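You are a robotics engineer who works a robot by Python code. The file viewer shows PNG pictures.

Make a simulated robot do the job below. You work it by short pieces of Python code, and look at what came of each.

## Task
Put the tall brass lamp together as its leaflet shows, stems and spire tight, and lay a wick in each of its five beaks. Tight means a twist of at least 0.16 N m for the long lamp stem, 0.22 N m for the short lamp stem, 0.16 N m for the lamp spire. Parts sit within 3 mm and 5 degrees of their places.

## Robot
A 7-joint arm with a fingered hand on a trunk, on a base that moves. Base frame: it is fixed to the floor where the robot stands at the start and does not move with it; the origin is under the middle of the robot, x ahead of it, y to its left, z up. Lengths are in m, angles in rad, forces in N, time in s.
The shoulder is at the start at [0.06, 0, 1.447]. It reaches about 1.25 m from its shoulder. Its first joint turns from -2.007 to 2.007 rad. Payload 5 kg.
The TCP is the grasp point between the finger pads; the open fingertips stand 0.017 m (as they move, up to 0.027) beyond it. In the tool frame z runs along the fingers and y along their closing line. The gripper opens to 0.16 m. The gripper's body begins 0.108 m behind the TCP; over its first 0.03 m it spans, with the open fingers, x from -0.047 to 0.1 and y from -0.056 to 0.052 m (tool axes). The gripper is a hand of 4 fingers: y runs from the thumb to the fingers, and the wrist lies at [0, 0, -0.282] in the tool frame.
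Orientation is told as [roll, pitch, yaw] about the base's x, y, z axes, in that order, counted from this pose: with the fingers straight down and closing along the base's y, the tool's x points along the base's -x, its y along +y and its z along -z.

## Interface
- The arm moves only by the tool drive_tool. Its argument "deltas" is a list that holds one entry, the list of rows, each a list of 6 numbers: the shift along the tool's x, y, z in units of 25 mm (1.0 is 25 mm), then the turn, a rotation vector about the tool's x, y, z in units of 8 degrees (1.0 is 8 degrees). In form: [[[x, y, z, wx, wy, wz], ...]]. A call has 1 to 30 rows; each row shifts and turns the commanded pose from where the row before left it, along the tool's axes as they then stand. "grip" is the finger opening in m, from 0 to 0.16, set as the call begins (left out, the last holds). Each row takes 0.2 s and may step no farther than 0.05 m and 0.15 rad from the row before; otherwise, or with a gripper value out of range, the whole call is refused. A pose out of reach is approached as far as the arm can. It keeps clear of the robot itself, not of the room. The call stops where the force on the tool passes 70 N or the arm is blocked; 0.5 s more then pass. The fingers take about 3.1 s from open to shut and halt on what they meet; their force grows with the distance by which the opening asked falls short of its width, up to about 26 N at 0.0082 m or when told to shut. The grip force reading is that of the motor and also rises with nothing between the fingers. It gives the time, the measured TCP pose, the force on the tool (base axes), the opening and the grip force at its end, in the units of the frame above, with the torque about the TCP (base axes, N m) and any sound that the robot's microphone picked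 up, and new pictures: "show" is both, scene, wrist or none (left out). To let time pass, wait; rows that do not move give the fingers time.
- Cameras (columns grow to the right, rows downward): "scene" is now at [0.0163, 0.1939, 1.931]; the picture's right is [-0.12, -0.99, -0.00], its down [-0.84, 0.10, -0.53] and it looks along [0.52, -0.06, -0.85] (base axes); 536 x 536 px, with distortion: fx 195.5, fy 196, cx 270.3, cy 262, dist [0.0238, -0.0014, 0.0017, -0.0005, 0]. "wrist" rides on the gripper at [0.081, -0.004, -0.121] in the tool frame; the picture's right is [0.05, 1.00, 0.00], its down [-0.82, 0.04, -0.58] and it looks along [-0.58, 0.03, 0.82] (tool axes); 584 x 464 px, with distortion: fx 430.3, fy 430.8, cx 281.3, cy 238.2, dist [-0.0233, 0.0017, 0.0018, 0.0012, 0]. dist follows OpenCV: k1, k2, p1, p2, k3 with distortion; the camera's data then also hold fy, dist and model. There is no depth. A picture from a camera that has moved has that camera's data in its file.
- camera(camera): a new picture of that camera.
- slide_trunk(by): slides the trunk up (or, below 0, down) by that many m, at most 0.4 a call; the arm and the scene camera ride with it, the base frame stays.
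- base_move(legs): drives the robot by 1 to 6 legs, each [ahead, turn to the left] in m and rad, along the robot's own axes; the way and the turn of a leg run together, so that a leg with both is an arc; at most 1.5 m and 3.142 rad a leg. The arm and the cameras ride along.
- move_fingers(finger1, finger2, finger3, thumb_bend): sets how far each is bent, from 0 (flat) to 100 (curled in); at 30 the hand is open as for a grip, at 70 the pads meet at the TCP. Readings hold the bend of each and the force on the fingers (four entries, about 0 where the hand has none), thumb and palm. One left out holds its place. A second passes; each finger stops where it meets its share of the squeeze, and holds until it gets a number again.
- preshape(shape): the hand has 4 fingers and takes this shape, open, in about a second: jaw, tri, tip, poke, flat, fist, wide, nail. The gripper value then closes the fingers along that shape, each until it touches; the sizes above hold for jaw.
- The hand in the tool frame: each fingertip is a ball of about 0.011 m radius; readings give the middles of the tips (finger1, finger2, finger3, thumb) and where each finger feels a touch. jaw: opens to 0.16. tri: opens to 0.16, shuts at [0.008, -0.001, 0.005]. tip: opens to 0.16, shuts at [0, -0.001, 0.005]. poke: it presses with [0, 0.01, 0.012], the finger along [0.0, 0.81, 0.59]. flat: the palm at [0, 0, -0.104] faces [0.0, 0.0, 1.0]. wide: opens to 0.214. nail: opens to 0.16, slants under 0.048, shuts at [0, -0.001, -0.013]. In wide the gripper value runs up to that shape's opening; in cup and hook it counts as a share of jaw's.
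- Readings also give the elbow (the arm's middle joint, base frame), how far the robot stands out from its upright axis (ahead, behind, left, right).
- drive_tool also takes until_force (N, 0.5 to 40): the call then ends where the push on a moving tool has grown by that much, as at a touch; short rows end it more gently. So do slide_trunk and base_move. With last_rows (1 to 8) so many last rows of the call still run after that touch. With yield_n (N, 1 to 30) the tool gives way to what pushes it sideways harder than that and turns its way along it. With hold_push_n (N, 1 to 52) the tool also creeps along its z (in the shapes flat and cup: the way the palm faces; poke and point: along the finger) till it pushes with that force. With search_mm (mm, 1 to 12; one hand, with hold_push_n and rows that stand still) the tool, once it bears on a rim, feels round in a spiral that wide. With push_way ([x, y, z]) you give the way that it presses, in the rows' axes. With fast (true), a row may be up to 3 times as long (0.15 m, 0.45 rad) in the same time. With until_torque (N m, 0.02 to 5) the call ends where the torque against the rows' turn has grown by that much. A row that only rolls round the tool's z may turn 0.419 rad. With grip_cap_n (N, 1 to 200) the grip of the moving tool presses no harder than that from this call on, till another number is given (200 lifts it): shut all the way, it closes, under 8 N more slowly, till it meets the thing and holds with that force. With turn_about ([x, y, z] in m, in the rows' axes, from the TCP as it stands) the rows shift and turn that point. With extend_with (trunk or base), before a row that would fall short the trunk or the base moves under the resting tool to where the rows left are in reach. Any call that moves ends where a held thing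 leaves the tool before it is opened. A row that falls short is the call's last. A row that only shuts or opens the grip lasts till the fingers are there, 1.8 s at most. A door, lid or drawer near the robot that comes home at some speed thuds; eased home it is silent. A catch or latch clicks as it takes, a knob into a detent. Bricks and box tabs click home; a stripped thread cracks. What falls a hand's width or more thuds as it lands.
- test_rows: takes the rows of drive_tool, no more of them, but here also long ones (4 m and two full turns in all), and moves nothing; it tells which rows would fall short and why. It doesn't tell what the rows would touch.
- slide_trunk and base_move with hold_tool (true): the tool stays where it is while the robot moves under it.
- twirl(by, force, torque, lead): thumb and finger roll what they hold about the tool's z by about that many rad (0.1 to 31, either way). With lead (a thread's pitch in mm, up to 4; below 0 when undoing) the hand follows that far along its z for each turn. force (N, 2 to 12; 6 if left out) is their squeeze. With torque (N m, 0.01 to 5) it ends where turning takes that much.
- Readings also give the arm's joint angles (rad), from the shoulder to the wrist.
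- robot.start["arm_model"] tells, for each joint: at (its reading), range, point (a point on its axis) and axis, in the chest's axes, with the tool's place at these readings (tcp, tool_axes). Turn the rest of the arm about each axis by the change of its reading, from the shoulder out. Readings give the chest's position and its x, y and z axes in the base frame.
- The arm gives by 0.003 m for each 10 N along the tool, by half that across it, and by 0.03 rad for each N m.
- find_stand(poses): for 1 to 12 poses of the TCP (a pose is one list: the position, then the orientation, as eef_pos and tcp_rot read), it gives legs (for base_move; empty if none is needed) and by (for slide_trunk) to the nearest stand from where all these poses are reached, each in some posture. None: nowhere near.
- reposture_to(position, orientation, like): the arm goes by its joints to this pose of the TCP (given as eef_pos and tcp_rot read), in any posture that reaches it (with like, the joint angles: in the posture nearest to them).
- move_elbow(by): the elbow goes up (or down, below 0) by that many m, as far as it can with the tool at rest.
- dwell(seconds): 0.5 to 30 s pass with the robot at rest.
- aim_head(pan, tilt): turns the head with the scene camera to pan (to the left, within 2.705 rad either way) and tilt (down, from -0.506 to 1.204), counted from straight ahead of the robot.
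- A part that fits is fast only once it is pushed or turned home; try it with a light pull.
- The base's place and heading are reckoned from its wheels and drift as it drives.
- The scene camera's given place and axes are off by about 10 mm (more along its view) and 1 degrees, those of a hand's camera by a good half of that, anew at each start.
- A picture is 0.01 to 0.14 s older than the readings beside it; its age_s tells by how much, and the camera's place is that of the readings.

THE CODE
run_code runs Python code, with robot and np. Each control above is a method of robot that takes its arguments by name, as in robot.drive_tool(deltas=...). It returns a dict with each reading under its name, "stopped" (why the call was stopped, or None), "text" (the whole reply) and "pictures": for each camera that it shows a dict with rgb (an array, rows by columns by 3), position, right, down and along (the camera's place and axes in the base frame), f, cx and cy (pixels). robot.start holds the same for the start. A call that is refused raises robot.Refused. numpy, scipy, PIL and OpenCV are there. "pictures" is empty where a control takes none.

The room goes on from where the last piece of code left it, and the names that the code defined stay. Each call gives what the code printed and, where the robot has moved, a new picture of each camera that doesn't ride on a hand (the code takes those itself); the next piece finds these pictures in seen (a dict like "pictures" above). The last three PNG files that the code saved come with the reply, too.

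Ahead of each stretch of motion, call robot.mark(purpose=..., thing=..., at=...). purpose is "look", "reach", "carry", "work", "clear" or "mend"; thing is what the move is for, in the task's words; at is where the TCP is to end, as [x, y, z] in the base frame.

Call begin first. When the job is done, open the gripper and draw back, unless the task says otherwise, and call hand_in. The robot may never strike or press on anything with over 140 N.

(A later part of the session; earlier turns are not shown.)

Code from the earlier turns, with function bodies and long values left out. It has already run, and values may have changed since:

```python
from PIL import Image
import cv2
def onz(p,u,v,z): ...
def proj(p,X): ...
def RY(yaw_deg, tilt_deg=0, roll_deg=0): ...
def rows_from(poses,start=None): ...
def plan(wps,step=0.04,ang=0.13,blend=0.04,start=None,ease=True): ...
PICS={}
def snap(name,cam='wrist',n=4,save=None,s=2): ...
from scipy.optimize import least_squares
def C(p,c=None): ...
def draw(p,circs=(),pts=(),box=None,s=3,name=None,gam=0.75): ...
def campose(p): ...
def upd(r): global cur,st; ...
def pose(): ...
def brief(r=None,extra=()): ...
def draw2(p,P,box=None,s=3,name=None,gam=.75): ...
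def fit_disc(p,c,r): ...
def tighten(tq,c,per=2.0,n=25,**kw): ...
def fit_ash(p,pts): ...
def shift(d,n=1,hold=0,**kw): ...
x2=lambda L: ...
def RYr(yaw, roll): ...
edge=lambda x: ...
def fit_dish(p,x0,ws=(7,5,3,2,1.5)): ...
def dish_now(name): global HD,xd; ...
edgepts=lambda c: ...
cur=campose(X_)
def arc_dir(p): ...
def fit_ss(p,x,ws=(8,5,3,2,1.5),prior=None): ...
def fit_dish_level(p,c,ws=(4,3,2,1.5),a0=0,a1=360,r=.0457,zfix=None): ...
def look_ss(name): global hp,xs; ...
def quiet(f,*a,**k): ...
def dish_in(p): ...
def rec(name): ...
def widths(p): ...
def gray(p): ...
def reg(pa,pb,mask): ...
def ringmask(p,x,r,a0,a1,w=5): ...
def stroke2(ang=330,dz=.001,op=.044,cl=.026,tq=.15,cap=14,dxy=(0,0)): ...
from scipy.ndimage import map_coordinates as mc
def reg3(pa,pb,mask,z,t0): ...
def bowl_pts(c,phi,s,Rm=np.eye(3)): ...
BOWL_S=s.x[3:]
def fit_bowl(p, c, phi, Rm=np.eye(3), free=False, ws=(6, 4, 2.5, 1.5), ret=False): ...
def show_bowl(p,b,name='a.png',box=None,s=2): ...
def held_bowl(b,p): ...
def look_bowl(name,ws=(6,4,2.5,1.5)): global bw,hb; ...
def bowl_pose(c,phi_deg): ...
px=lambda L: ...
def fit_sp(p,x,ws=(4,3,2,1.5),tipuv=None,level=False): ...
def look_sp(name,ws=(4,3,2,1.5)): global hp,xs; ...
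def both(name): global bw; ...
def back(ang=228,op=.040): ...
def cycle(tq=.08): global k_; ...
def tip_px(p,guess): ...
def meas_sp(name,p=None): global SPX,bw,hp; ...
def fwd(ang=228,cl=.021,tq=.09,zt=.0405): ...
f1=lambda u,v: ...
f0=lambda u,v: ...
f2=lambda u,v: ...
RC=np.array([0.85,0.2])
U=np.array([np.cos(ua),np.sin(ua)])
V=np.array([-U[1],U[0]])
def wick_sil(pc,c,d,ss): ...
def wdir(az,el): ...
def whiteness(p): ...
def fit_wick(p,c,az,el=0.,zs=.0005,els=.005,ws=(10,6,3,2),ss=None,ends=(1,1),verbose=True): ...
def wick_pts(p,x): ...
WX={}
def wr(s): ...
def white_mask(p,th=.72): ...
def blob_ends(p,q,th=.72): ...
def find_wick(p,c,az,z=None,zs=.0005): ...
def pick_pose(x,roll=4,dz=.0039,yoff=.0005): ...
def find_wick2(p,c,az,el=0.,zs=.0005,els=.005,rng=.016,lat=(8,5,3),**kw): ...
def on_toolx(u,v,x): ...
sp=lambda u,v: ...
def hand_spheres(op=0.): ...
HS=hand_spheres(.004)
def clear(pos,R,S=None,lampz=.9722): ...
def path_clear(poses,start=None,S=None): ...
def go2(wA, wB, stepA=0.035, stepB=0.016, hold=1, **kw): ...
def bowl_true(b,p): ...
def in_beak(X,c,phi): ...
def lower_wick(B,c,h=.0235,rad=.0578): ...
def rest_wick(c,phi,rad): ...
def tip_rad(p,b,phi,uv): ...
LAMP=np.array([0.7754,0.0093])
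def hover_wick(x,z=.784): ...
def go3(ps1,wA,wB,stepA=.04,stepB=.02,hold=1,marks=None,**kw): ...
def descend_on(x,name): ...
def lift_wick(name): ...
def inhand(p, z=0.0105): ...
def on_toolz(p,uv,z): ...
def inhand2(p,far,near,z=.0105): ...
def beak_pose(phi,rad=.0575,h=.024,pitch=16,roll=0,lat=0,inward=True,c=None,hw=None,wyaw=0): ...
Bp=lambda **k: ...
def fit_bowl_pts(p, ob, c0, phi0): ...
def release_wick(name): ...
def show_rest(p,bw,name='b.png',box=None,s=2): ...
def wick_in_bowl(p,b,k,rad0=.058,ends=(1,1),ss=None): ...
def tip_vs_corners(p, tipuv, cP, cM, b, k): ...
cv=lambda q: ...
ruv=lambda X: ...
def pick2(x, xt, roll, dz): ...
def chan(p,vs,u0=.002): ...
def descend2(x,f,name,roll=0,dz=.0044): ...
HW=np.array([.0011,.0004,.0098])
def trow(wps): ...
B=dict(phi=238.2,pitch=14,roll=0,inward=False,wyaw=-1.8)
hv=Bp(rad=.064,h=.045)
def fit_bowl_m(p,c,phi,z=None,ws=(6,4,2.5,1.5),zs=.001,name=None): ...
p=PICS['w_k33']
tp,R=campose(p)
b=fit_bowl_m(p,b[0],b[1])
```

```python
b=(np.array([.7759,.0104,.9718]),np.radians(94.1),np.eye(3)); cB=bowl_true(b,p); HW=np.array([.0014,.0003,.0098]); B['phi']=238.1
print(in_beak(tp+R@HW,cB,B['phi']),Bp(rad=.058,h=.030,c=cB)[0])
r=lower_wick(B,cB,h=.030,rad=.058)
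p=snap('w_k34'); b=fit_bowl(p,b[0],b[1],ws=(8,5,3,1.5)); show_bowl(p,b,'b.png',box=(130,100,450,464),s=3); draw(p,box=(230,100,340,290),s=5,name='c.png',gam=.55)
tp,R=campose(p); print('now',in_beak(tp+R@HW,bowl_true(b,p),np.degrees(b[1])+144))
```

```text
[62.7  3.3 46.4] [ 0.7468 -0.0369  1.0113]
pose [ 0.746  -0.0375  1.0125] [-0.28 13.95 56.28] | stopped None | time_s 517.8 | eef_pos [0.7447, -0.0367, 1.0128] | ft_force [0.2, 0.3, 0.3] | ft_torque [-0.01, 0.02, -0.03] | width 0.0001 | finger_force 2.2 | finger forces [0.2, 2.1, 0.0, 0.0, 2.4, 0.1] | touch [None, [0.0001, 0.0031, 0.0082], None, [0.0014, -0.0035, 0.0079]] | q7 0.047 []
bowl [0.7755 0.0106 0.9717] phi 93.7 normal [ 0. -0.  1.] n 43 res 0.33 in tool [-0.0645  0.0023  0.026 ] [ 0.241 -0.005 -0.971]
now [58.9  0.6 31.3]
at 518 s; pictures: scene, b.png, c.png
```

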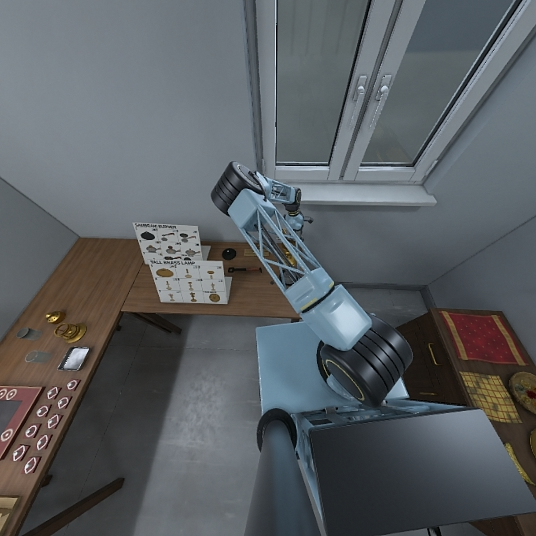

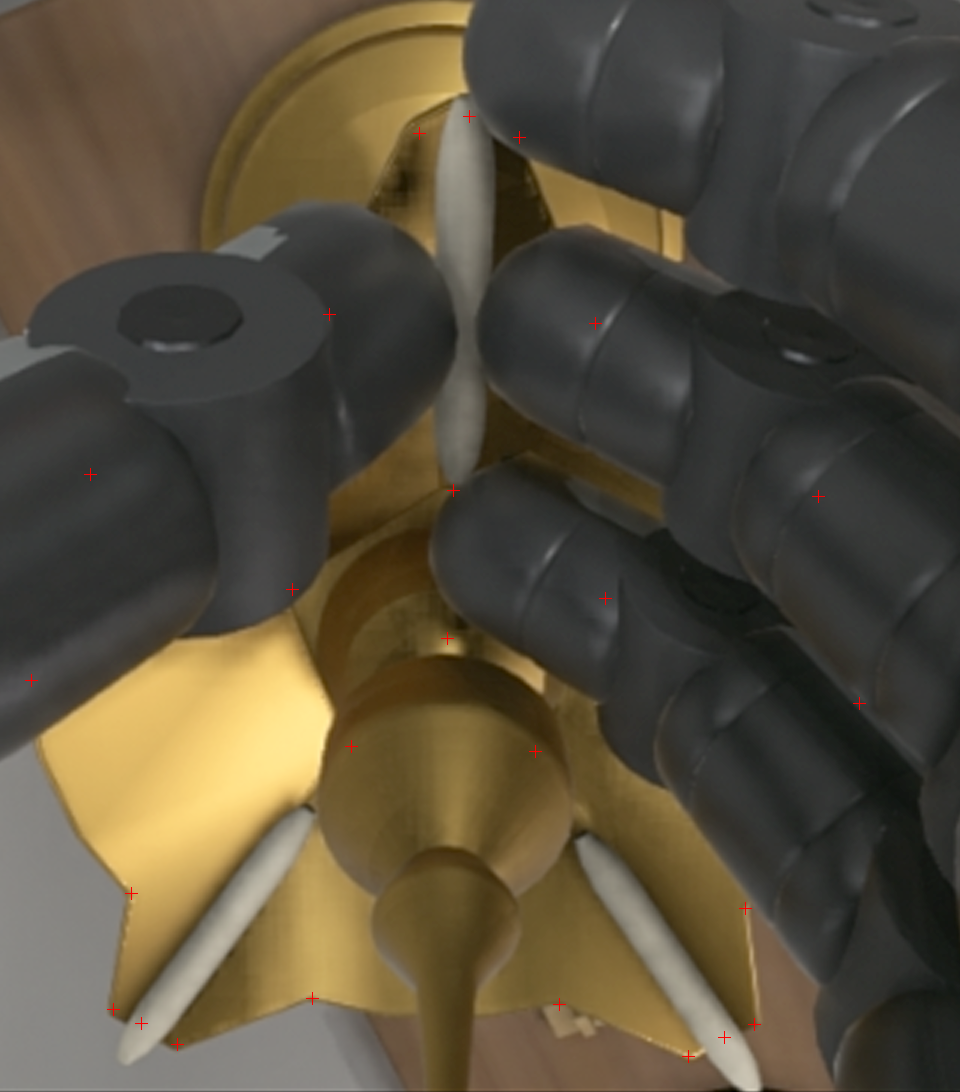

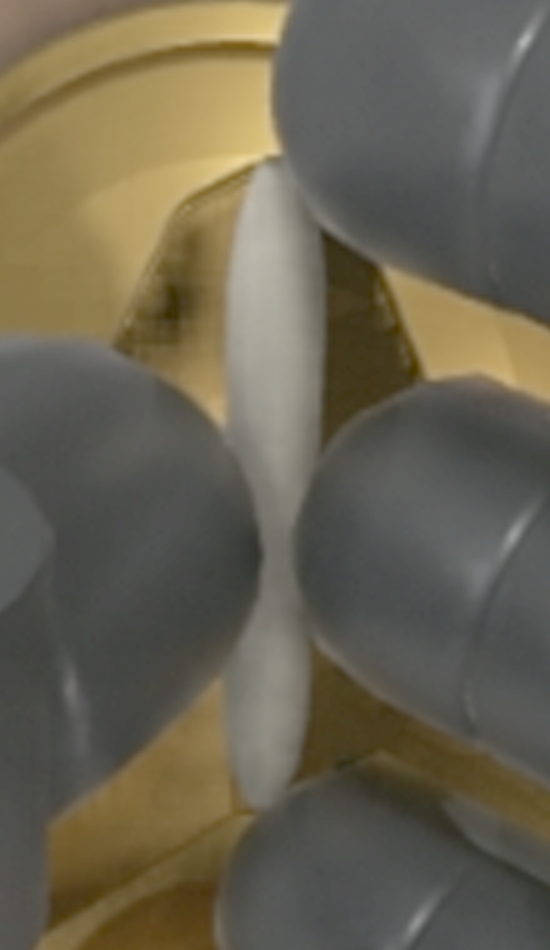

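```python
p=PICS['w_k34']; tp,R=campose(p)
c3=lambda q:(np.array(q)+.5)/3-.5+[130,100]; c5=lambda q:(np.array(q)+.5)/5-.5+[230,100]
obs=[('rimM',4,c3((128,893))),('tcM',4,c3((109,1014))),('tcP',4,c3((176,1049))),('rimP',4,c3((312,1000))),('rimM',0,c3((559,1005))),('tcM',0,c3((688,1059))),('tcP',0,c3((760,1027))),('tcP',2,c5((178,207))),('tip',2,c5((275,156)))]
def cornerfit(p,obs,b):
    f=lambda x:np.concatenate([proj(C(p),bowl_pts(x[:3],x[3],BOWL_S)[k][i])[0]-uv for k,i,uv in obs])
    s=least_squares(f,np.r_[b[0],b[1]],x_scale=[.001,.001,.001,.01]); print(s.x[:3].round(4),np.degrees(s.x[3]).round(1),s.fun.round(1)); return s.x[:3],s.x[3],np.eye(3)
b2=cornerfit(p,obs,b); print(in_beak(tp+R@HW,bowl_true(b2,p),np.degrees(b2[1])+144), in_beak(tp+R@np.array([.0006,.0003,.0098]),b2[0],np.degrees(b2[1])+144))
wick_in_bowl(p,b2,0); wick_in_bowl(p,b2,-1);
```

```text
[0.7747 0.0087 0.9741] 94.1 [-0.7  0.6 -0.2 -0.4 -0.8 -0.1 -0.7  0.2  0.6  0.   1.6 -0.4 -0.2 -0.8  1.2 -1.8 -0.9  2.4]
[56.9 -0.2 28.9] [57.4 -0.3 29. ]
beak 94 rad,lat,h [60.1 -0.4 11.8] yaw 0.4
beak 22 rad,lat,h [55.7 -0.2 11.7] yaw 0.2
at 518 s; pictures: none, as the robot has not moved
```

```python
ph=b2[1]+np.radians(144); er=np.array([np.cos(ph),np.sin(ph),0])
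r=shift(er*.0012,n=1)
p=snap('w_k35'); draw(p,box=(230,100,340,290),s=5,name='c.png',gam=.55)
robot.mark(purpose='clear',thing='wick',at=[float(q) for q in Bp(rad=.066,h=.05)[0]])
p=release_wick('w_k36'); draw(p,box=(130,100,450,464),s=3,name='b.png',gam=.6);
```

```text
pose [ 0.7453 -0.0377  1.0118] [-0.36 13.98 56.05] | stopped None | time_s 518.3 | eef_pos [0.7442, -0.0369, 1.0124] | ft_force [-0.5, 0.0, 0.2] | ft_torque [0.03, 0.0, 0.01] | width 0.0001 | finger_force 3.4 | finger forces [0.2, 2.1, 0.2, 0.1, 2.4, 0.0] | mean force None | q7 0.049 []
pose [ 0.7463 -0.038   1.0153] [-0.48 13.92 56.09] | stopped None | time_s 520.1 | eef_pos [0.7448, -0.0387, 1.0125] | ft_force [0.5, 0.8, -0.3] | ft_torque [-0.02, -0.03, 0.03] | width 0.011 | finger_force 0.0 | finger forces [0.0, 0.0, 0.1, 0.0, 0.0, 0.1] | q7 0.049 []
at 520 s; pictures: scene, c.png, a.png, b.png
```

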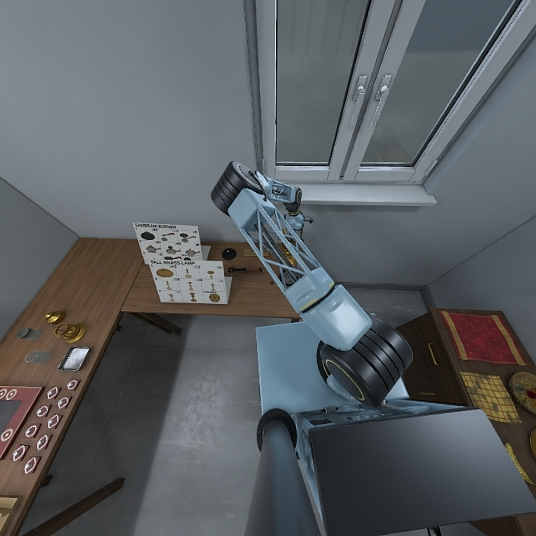

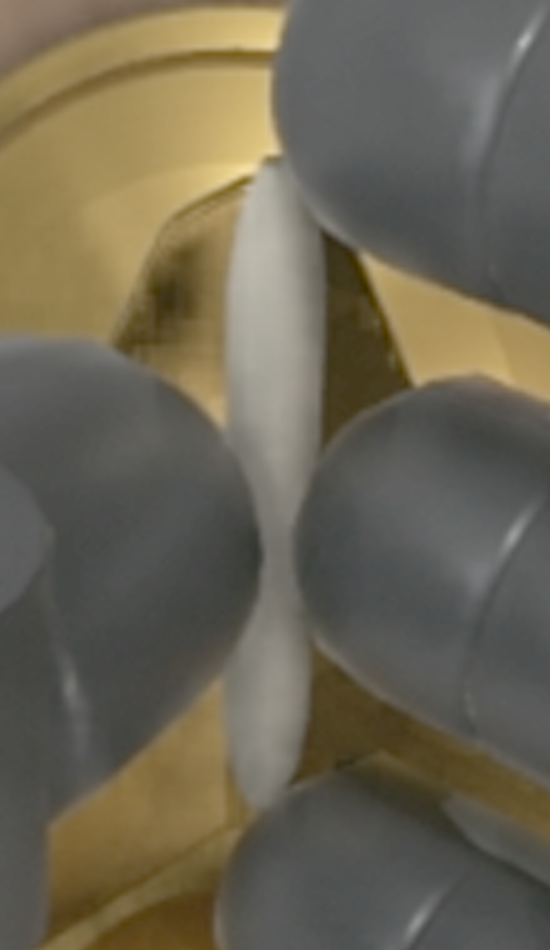

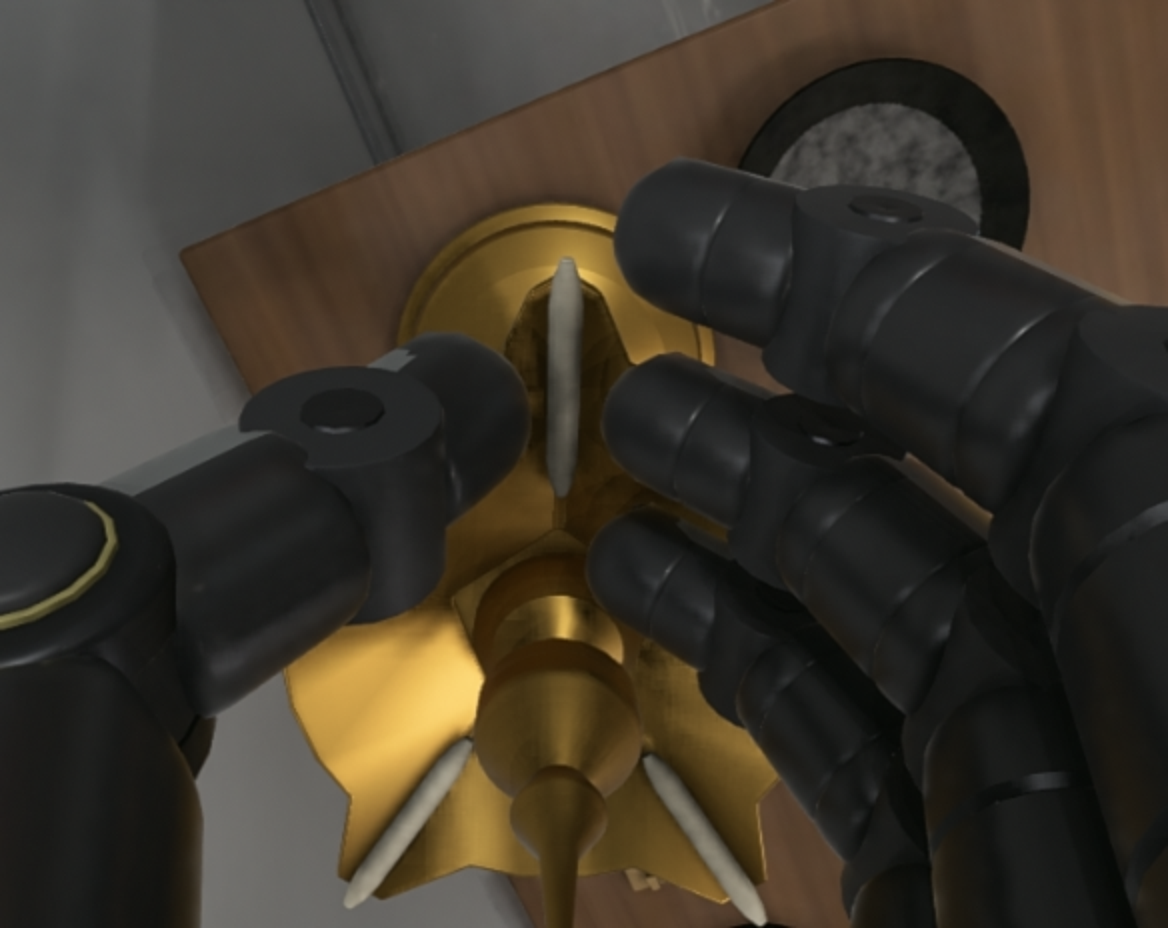

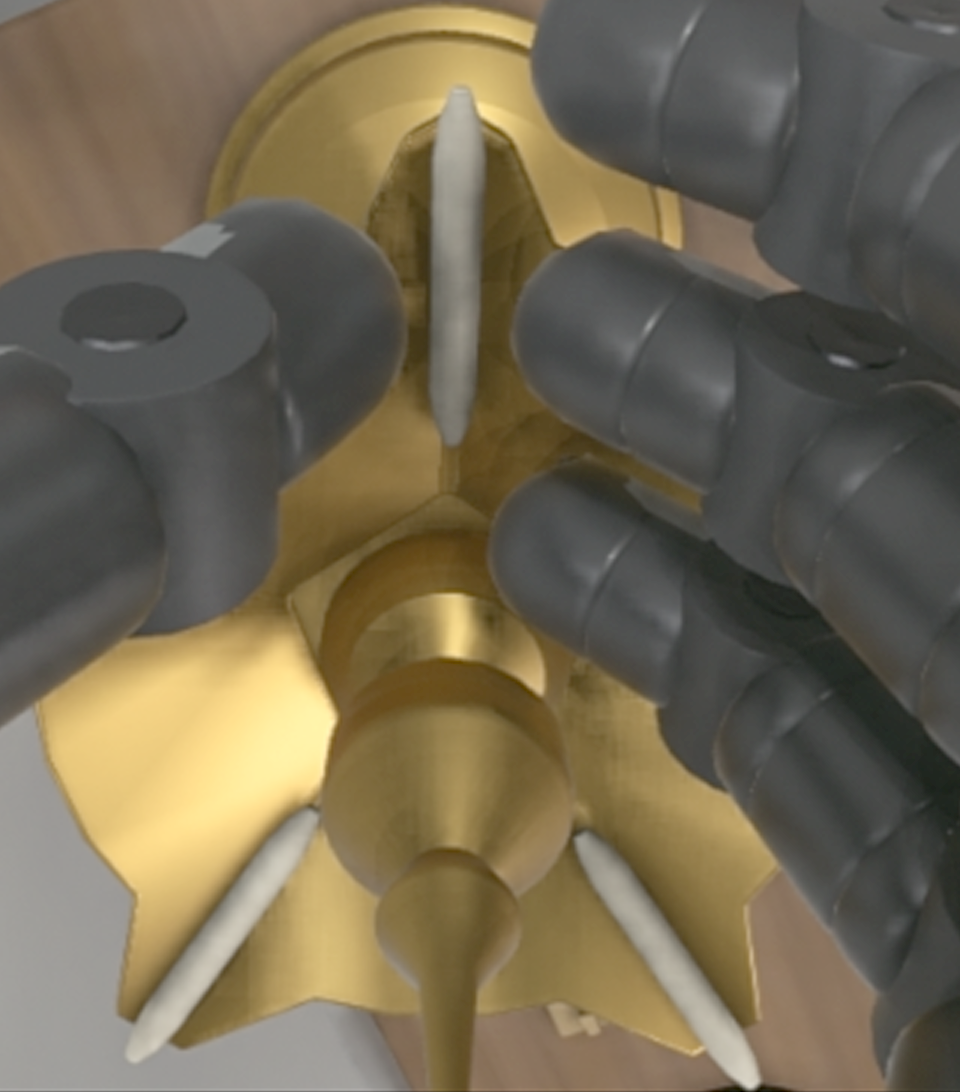

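```python
p=PICS['w_k36']
obs=[('rimM',4,c3((133,891))),('tcM',4,c3((117,1013))),('tcP',4,c3((183,1048))),('rimP',4,c3((316,998))),('rimM',0,c3((563,1002))),('tcM',0,c3((693,1054))),('tcP',0,c3((760,1019))),('rimP',0,c3((749,904))),('tcP',2,c3((403,140))),('tcM',2,c3((511,140))),('pent',2,c3((449,491))),('pent',3,c3((287,599)))]
b2=cornerfit(p,obs,b2)
for k in (2,0,-1): wick_in_bowl(p,b2,k)
p=PICS['w_k32']; f,bs=chan(p,np.linspace(.0,.05,20)); print(bs)
x5=find_wick2(p,np.r_[RC+U*.004+V*.024,.7477],np.radians(84)); WX[5]=x5
for nm,uv in (('pegs',[(11,258),(143,264),(208,268),(339,273),(405,278),(538,284)]),):
    print([ruv(onz(C(p),(a+.5)/2-.5,(b_+.5)/2-.5,.757)).round(1) for a,b_ in uv])
draw2(p,wick_pts(p,x5),(0,60,350,240),4,'b.png',gam=.6);
print(HS.shape); print(HS[np.argsort(-HS[:,2])[:24]].round(4))
```

```text
[0.7765 0.0103 0.974 ] 94.4 [ 0.7  1.8  0.7 -0.3  0.1 -0.4  0.1  0.4 -0.2  0.2 -0.1 -0.  -0.7  0.7 -0.8  0.5  1.  -0.7 -1.5 -0.1 -0.2  0.3  1.1 -2.1]
beak 238 rad,lat,h [57.1 -0.2 11.8] yaw -0.1
beak 94 rad,lat,h [59.4 -0.2 11.8] yaw 0.4
beak 22 rad,lat,h [55.7 -0.4 11.8] yaw 0.1
(np.float32(96.78636), np.float64(0.0025999999999999903), np.float64(-0.005000000000000018))
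ends 72.0 65.0 shift -0.0008 -0.0015 | wick [0.8585 0.2222 0.7477] az 85.3 el -0.0 n 66 res 0.48 tool [-0.0045 -0.0676  0.0404] [ 0.074  0.997 -0.006] rack uv (np.float64(4.9), np.float64(23.2))
[array([-10.7,  -5.1,  16.5]), array([-10.9,  17.6,  16.5]), array([-10.9,  28.8,  16.5]), array([-11.3,  51.3,  16.5]), array([-11.2,  62.6,  16.5]), array([-11.6,  85.5,  16.5])]
(88, 4)
[[-0.03    0.0105  0.006   0.0115]
 [ 0.      0.013   0.006   0.0115]
 [ 0.03    0.0105  0.006   0.0115]
 [ 0.     -0.0155  0.004   0.013 ]
 [ 0.      0.0173  0.001   0.0121]
 [ 0.03    0.0154  0.001   0.0121]
 [-0.03    0.0154  0.001   0.0121]
 [ 0.     -0.0186 -0.002   0.0138]
 [ 0.      0.0215 -0.004   0.0128]
 [ 0.03    0.0202 -0.004   0.0128]
 [-0.03    0.0202 -0.004   0.0128]
 [ 0.     -0.0217 -0.008   0.0145]
 [-0.03    0.0251 -0.009   0.0134]
 [ 0.      0.0258 -0.009   0.0134]
 [ 0.03    0.0251 -0.009   0.0134]
 [ 0.     -0.0249 -0.014   0.0152]
 [ 0.03    0.03   -0.014   0.014 ]
 [ 0.03    0.03   -0.014   0.014 ]
 [ 0.      0.03   -0.014   0.014 ]
 [ 0.      0.03   -0.014   0.014 ]
 [-0.03    0.03   -0.014   0.014 ]
 [-0.03    0.03   -0.014   0.014 ]
 [ 0.     -0.028  -0.02    0.016 ]
 [ 0.     -0.028  -0.02    0.016 ]]
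at 520 s; pictures: b.png
```

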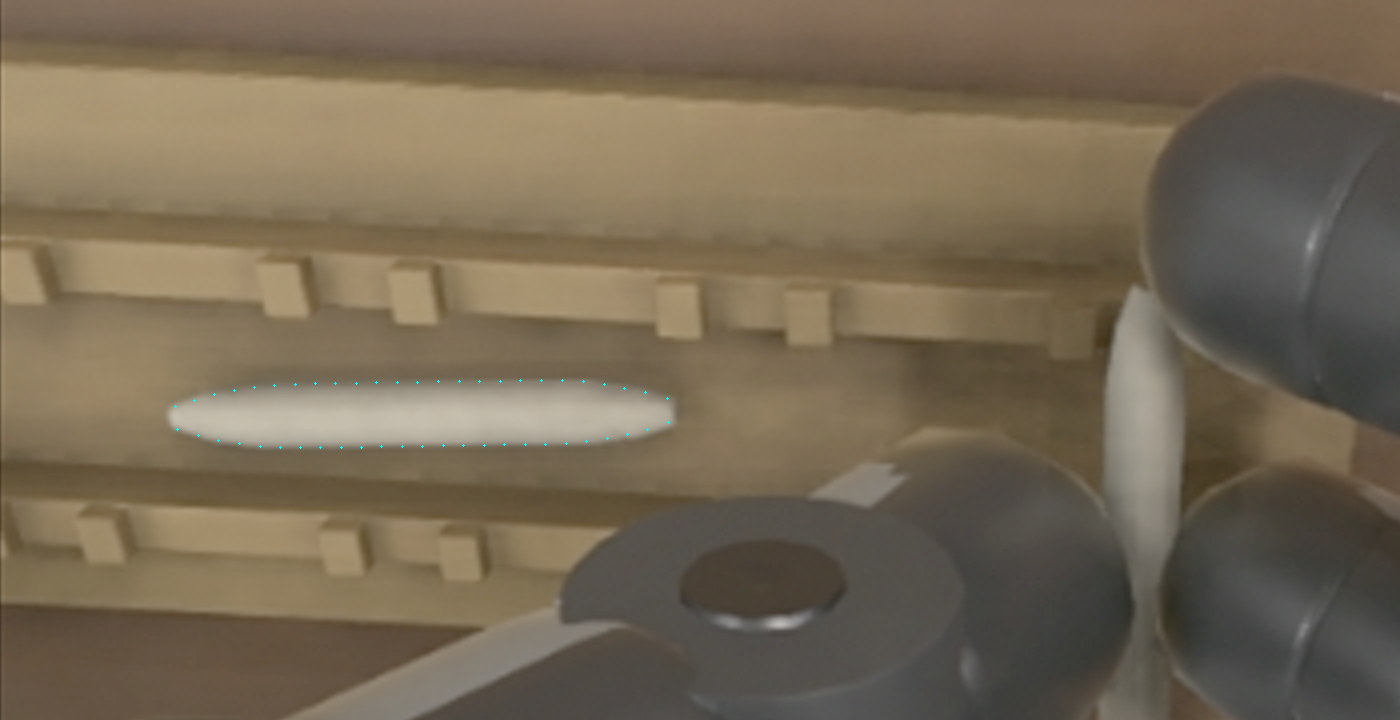

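```python
x5=WX[5]; q=np.r_[RC+U*.001+V*.0232,.784]; hv=(q,RYr(-9.3,0))
robot.mark(purpose='reach',thing='wick',at=[float(q[0]),float(q[1]),.768])
ps1=plan([Bp(rad=.065,h=.048)],step=.008,ease=False)
r=go3(ps1,[Bp(rad=.088,lat=-.014,h=.057,pitch=8),([0.675,0.04,1.04],RY(42)),([0.715,0.17,0.95],RY(15)),([0.795,0.228,0.803],RY(-4))],[hv])
p=snap('w_k37'); f,bs=chan(p,np.linspace(-.06,-.01,20)); print(bs)
draw2(p,np.vstack([wick_pts(p,x5)]+[f(v)+np.r_[U,0]*e for v in np.linspace(-.06,.06,24) for e in (-.0156,-.0106,.0106,.0155)]),None,2,'a.png',gam=.6);
```

```text
min clearance mm: sill, wall, spire, bowl, dish [31. 39.  5.  2. 79.] at [ 0 18  0  0 11] of 19
pose [0.8534 0.2205 0.7804] [ 0.16  0.38 -9.12] | stopped None | time_s 524.6 | eef_pos [0.8527, 0.2214, 0.78] | ft_force [0.2, -0.4, 0.1] | ft_torque [0.04, -0.03, 0.03] | width 0.0114 | finger_force 0.0 | finger forces [0.0, 0.0, 0.0, 0.0, 0.0, 0.0] | q7 1.545 []
(np.float32(43.75279), np.float64(0.003399999999999989), np.float64(-0.010000000000000016))
at 525 s; pictures: scene, a.png
```

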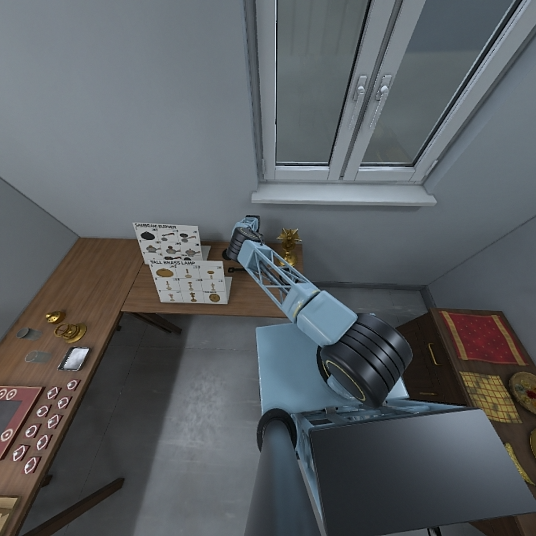

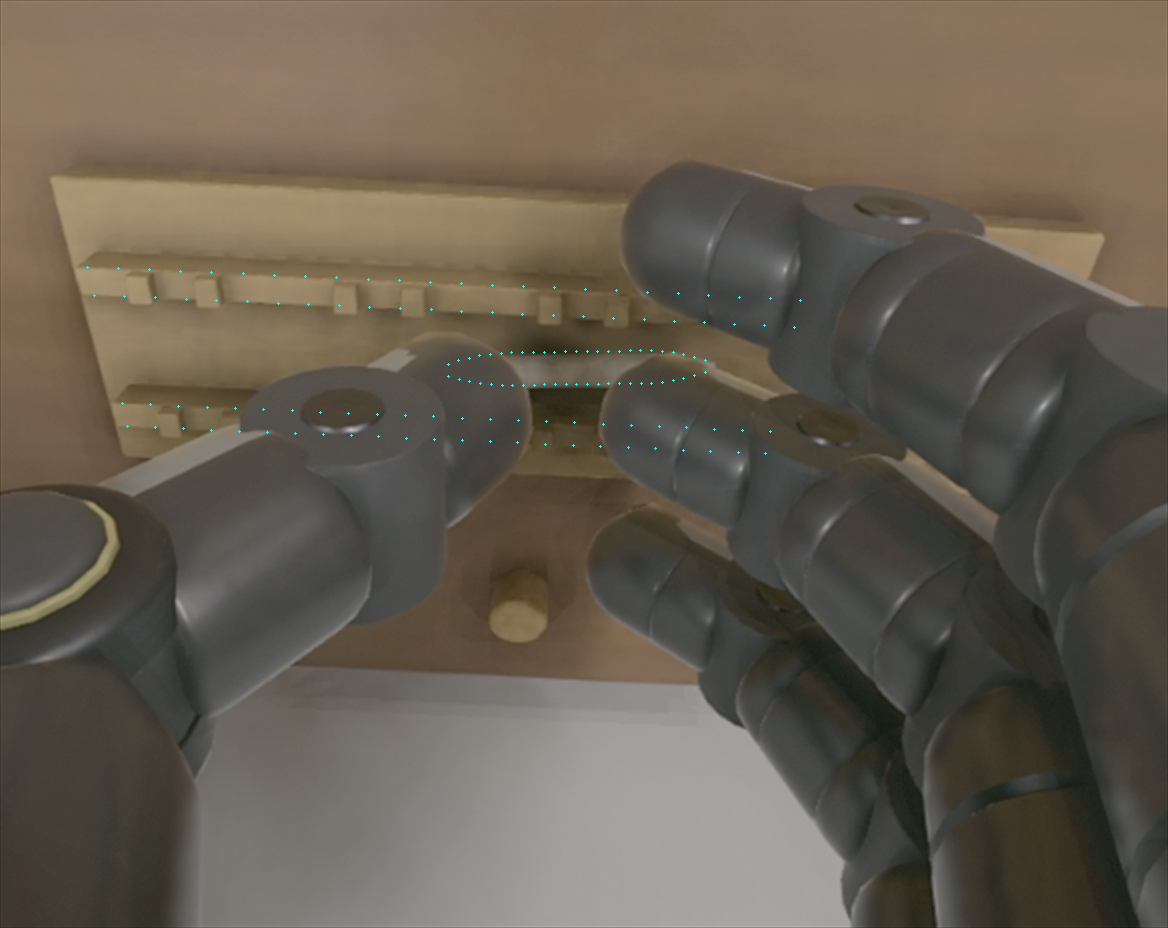

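```python
p=PICS['w_k37']; c2=lambda q:(np.array(q)+.5)/2-.5
pv=np.array([ruv(onz(C(p),*c2(q),.757))[1] for q in ((413,303),(550,310),(617,313))]); e=ruv(onz(C(p),*c2((716,368)),.7477)); print(pv,e)
vc=e[1]/1000-.0238; tv=vc+.0036
q=f(tv)-np.r_[U,0]*.0016; R_=RYr(-9.6,0); print(q,cur[0])
w1=(np.r_[q[:2],.779],R_); tg=(np.r_[q[:2],.7665],R_)
robot.mark(purpose='reach',thing='wick',at=[float(v) for v in tg[0]])
rows=rows_from(plan([w1],step=.0025,ease=False))+rows_from(plan([tg],step=.0018,ease=False,start=w1),w1)
r=upd(robot.drive_tool(deltas=[rows],grip=.030,until_force=2.5)); brief(extra=('finger forces','fingertips','touch'))
p=snap('w_k38'); draw(p,box=(130,90,450,300),s=4,name='a.png',gam=.55);
```

```text
[-4.9786 17.7195 28.8769] [ 3.3843 49.1001  7.2   ]
[0.8558 0.2283 0.7532] [0.8534 0.2205 0.7804]
pose [0.8559 0.2297 0.7681] [-0.29 -0.   -9.64] | stopped None | time_s 527.1 | eef_pos [0.8547, 0.229, 0.7691] | ft_force [0.3, 0.4, 1.1] | ft_torque [-0.04, -0.02, 0.01] | width 0.0298 | finger_force 0.2 | finger forces [0.0, 0.1, 0.0, 0.0, 1.7, 0.1] | fingertips [[0.0297, 0.0251, 0.0059], [0.0, 0.0253, 0.0061], [-0.0303, 0.0251, 0.0063], [0.0008, -0.0271, 0.0041]] | touch [None, None, None, [0.0052, -0.0287, 0.012]] | q7 1.597 []
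at 527 s; pictures: scene, a.png
```

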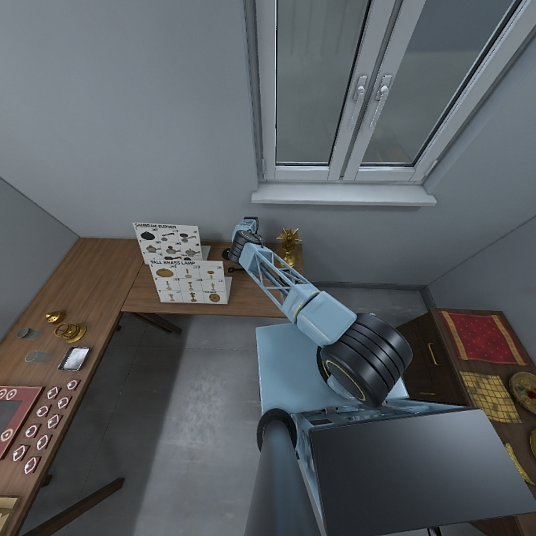

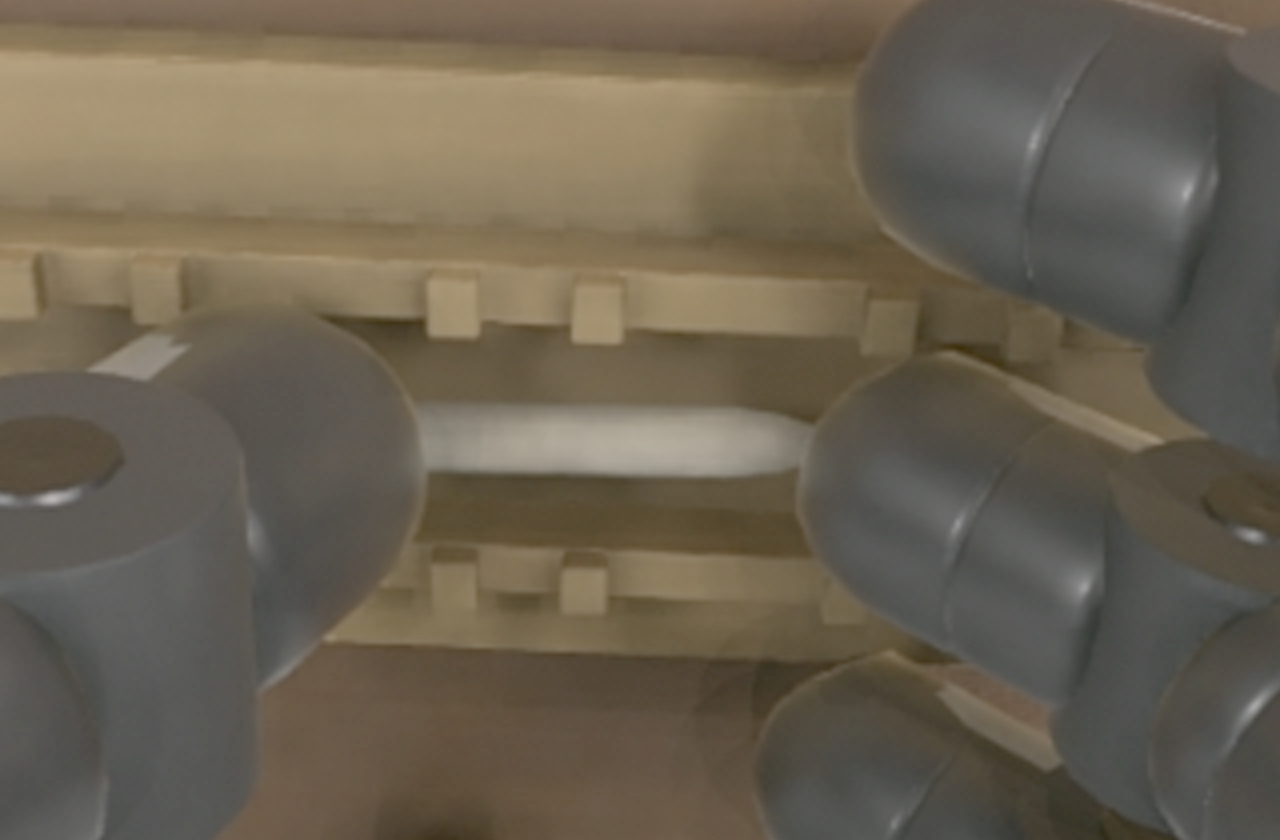

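```python
dn=list(cur[1].T@np.array([0,0,-.0003])/.025)+[0,0,0]
r=upd(robot.drive_tool(deltas=[[dn,dn]+[[0.]*6]*3],grip=.008,grip_cap_n=8)); brief(extra=('finger forces','fingertips','touch'))
p=snap('w_k39'); draw(p,box=(130,90,450,300),s=4,name='a.png',gam=.55);
```

```text
pose [0.8542 0.2274 0.7688] [-0.02 -0.07 -9.65] | stopped None | time_s 528.4 | eef_pos [0.8554, 0.2287, 0.7688] | ft_force [-0.5, -2.1, 4.8] | ft_torque [0.0, 0.01, 0.01] | width 0.0178 | finger_force 8.1 | finger forces [0.0, 7.4, 0.0, 0.1, 9.6, 0.0] | fingertips [[0.0295, 0.0163, 0.0046], [0.0, 0.0247, 0.0069], [-0.0299, 0.0144, 0.0053], [-0.0003, -0.0221, 0.0044]] | touch [None, [-0.0009, 0.0205, 0.0163], None, [-0.0053, -0.0241, 0.0171]] | q7 1.593 []
at 528 s; pictures: scene, a.png
```

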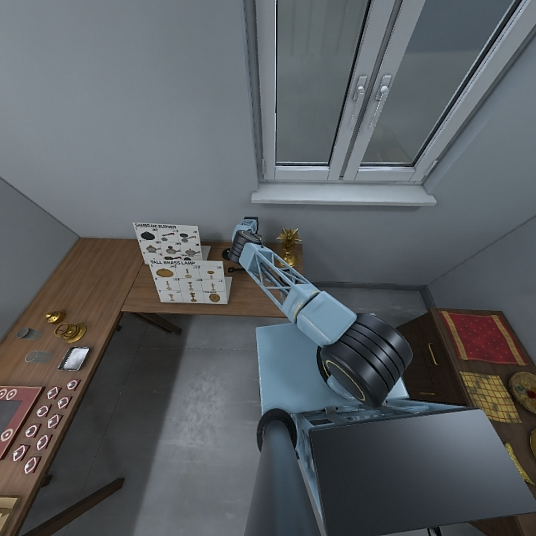

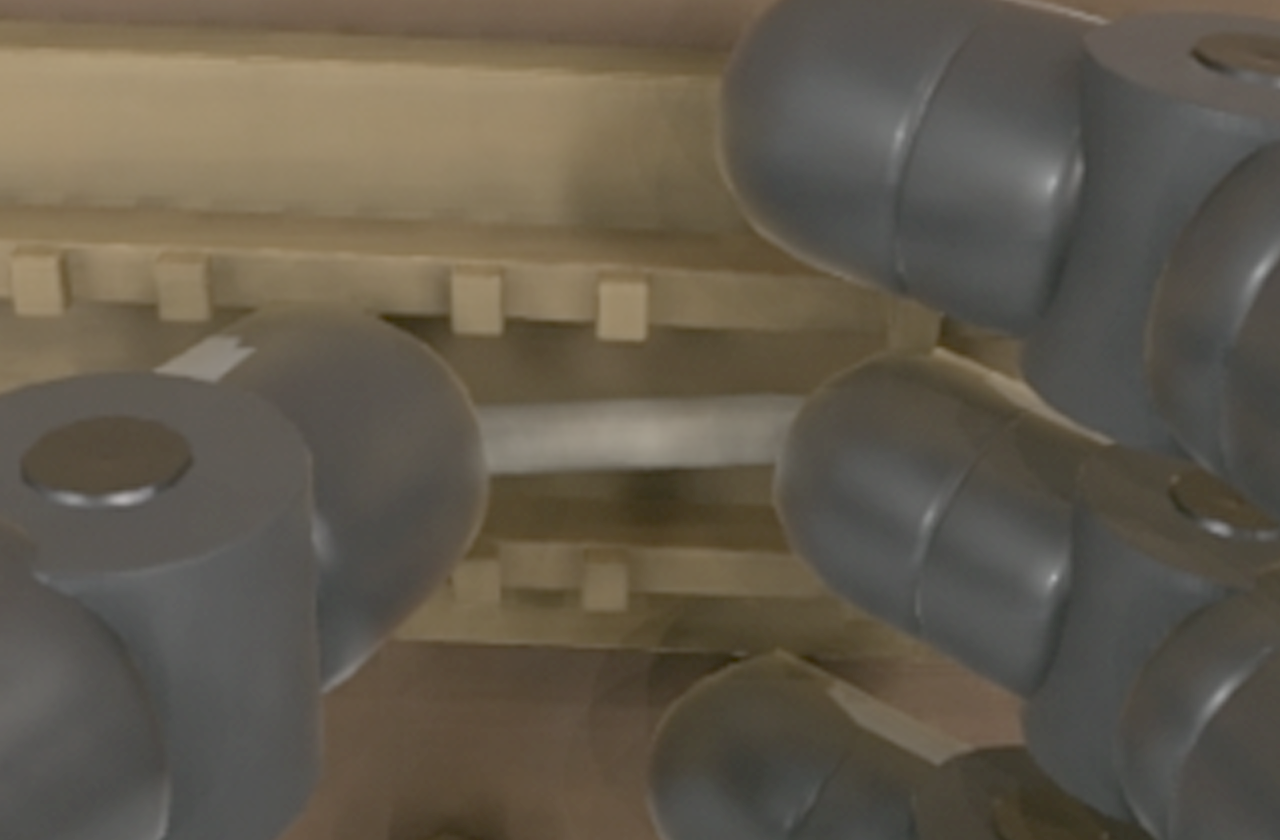

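```python
robot.mark(purpose='carry',thing='wick',at=[0.855,0.222,0.776])
up=list(cur[1].T@np.array([0,0,.0005])/.025)+[0,0,0]
r=upd(robot.drive_tool(deltas=[[up,up,up,[0.]*6]],grip_cap_n=10)); brief(extra=('finger forces','fingertips','touch'))
p=snap('w_k40'); draw(p,box=(130,90,450,300),s=4,name='a.png',gam=.55);
```

```text
pose [0.8553 0.2294 0.7692] [-0.2  -0.13 -9.71] | stopped None | time_s 529.3 | eef_pos [0.8563, 0.231, 0.7701] | ft_force [0.1, -0.9, 3.6] | ft_torque [0.0, 0.01, 0.02] | width 0.0169 | finger_force 10.0 | finger forces [0.0, 7.7, 0.1, 0.1, 9.8, 0.1] | fingertips [[0.0295, 0.0152, 0.0045], [0.0, 0.0257, 0.0089], [-0.0301, 0.0134, 0.0031], [-0.0005, -0.0206, 0.0036]] | touch [None, [-0.0016, 0.0228, 0.0186], None, [-0.0044, -0.0215, 0.0161]] | q7 1.597 []
at 529 s; pictures: scene, a.png
```

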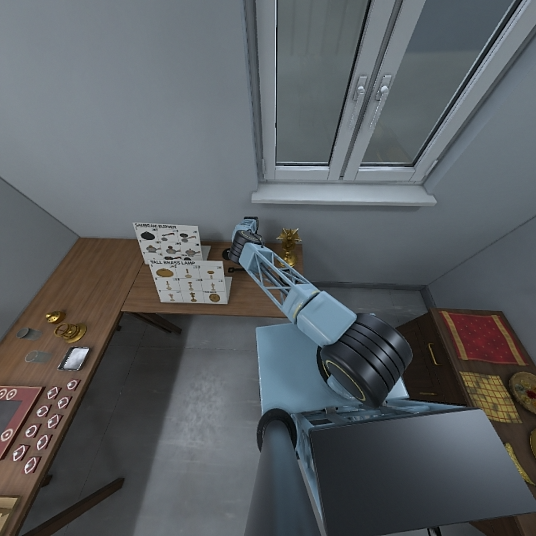

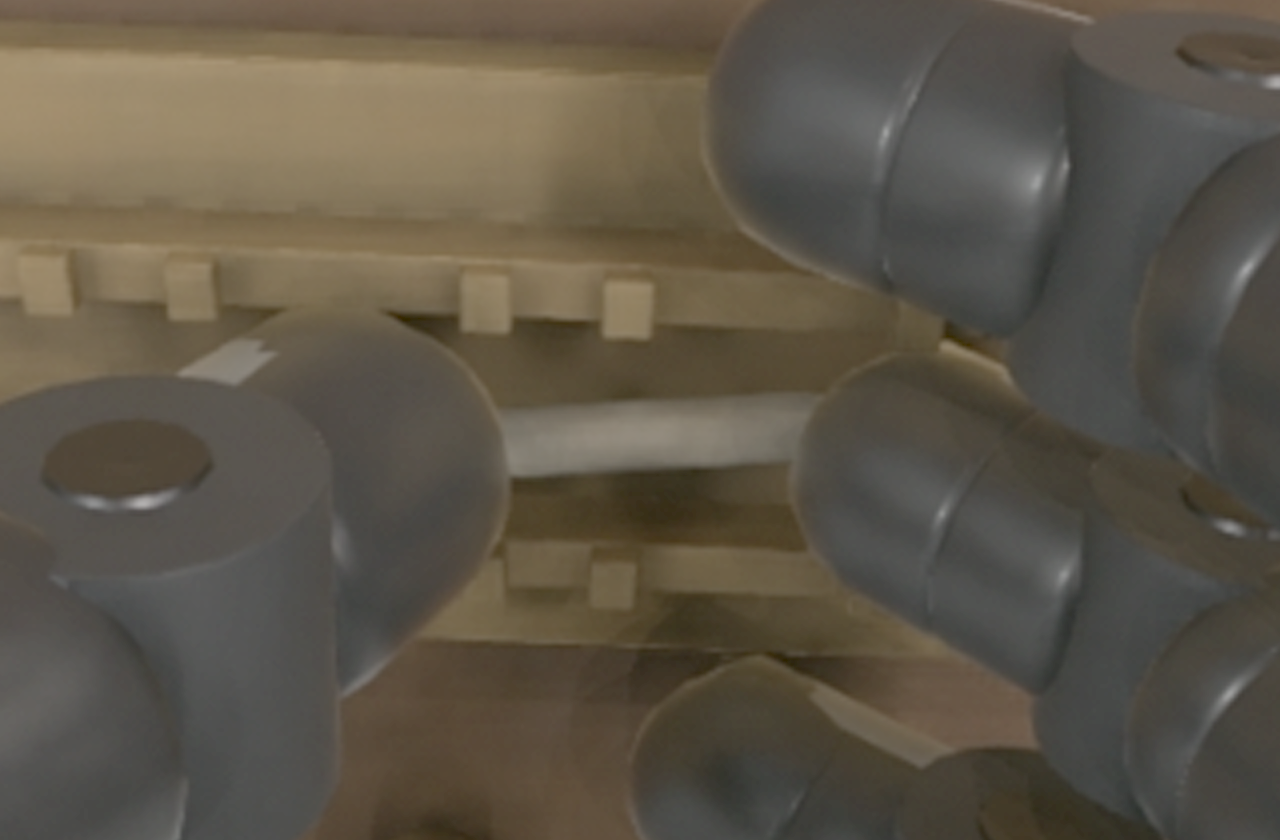

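```python
up=list(cur[1].T@np.array([0,0,.0006])/.025)+[0,0,0]
r=upd(robot.drive_tool(deltas=[[up]*5+[[0.]*6]],grip_cap_n=6)); brief(extra=('finger forces','fingertips','touch'))
p=snap('w_k41'); draw(p,box=(130,90,450,300),s=4,name='a.png',gam=.55);
```

```text
pose [0.8564 0.231  0.7709] [-0.27 -0.13 -9.64] | stopped None | time_s 530.6 | eef_pos [0.8554, 0.2307, 0.7708] | ft_force [-0.6, 0.1, -0.3] | ft_torque [-0.01, 0.0, 0.0] | width 0.017 | finger_force 6.4 | finger forces [0.0, 5.7, 0.0, 0.0, 7.7, 0.0] | fingertips [[0.0301, 0.0161, 0.0053], [0.0, 0.0257, 0.0089], [-0.0307, 0.0162, 0.0045], [-0.0001, -0.0201, 0.0041]] | touch [None, [-0.0015, 0.0237, 0.0191], None, [-0.0047, -0.0216, 0.0158]] | q7 1.595 []
at 531 s; pictures: scene, a.png
```

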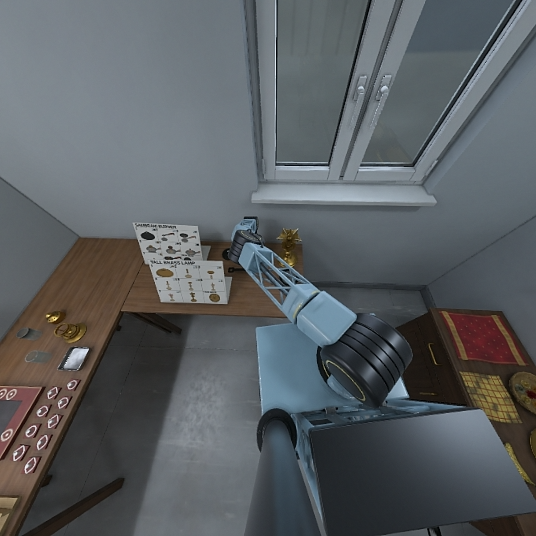

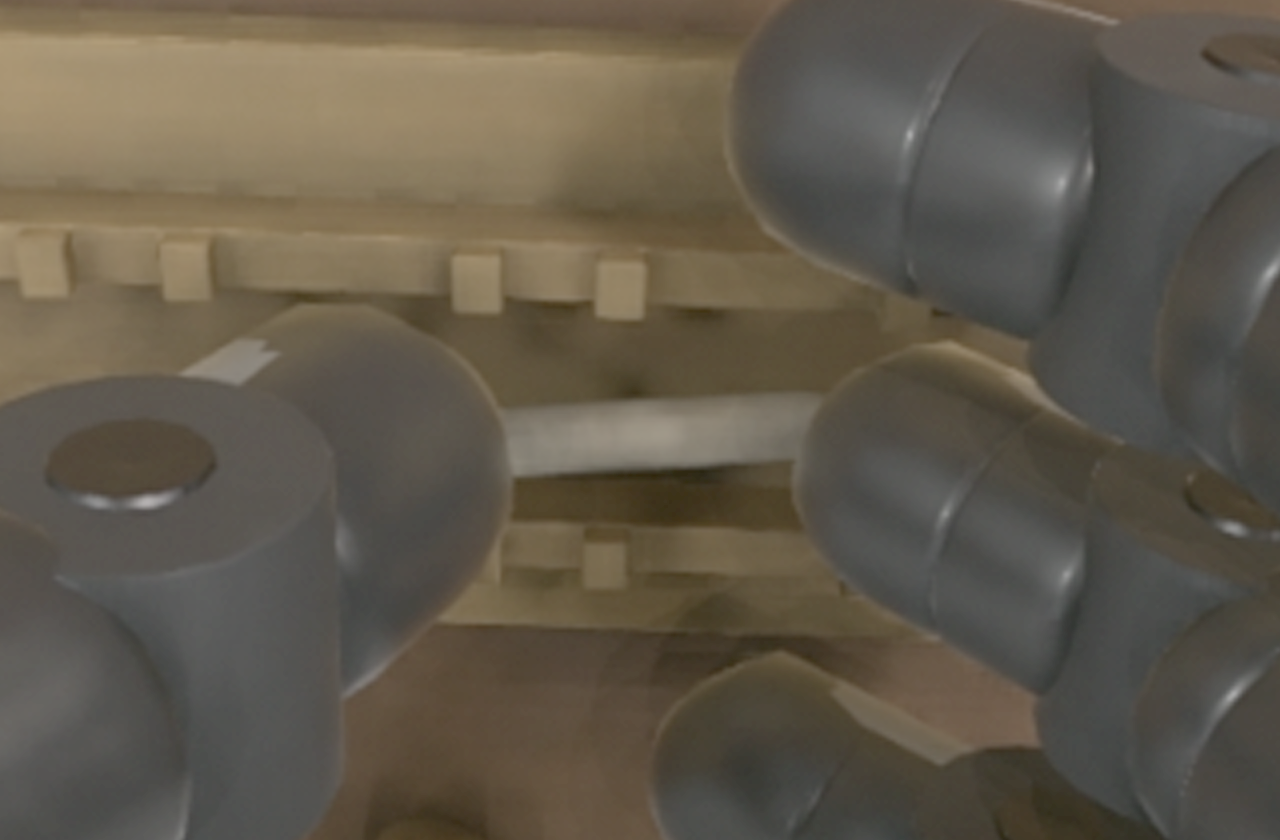

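```python
HE=np.array([-.003,.0012,.018]); R_=RYr(76.5,3.6)
cw=np.r_[RC+U*.0012+V*.0233,.7581]
hv=(cw+[0,0,.008]-R_@HE,R_); print(hv[0])
robot.mark(purpose='carry',thing='wick',at=[float(v) for v in cw-R_@HE])
p0,Q0=pose(); w0=(p0+[0,0,.013],Q0)
ps=plan([w0],step=.0045,ease=False)+plan([(np.r_[hv[0][:2]*.5+p0[:2]*.5,.789],RYr(34,1.8)),hv],step=.01,ang=.145,blend=.01,start=w0,ease=True)
path_clear(ps)
r=upd(robot.drive_tool(deltas=[rows_from(ps)+[[0.]*6]])); brief(extra=('finger forces','fingertips','touch'))
p=snap('w_k42'); draw(p,s=2,name='a.png',gam=.55);
```

```text
[0.8565 0.2193 0.784 ]
min clearance mm: sill, wall, spire, bowl, dish [ 25.  19. 121.  65.  74.] at [10 15 14 11 15] of 16
pose [0.8555 0.2183 0.7854] [ 3.33  0.28 76.37] | stopped None | time_s 534.2 | eef_pos [0.8549, 0.2201, 0.7842] | ft_force [0.0, -0.1, 0.6] | ft_torque [-0.02, 0.01, 0.0] | width 0.017 | finger_force 5.5 | finger forces [0.0, 5.5, 0.0, 0.0, 7.8, 0.0] | fingertips [[0.0301, 0.0161, 0.0053], [0.0, 0.0257, 0.0089], [-0.0307, 0.0162, 0.0045], [-0.0001, -0.0201, 0.0041]] | touch [None, [-0.0017, 0.0236, 0.0192], None, [-0.0048, -0.0215, 0.0161]] | q7 0.127 []
at 534 s; pictures: scene, a.png
```

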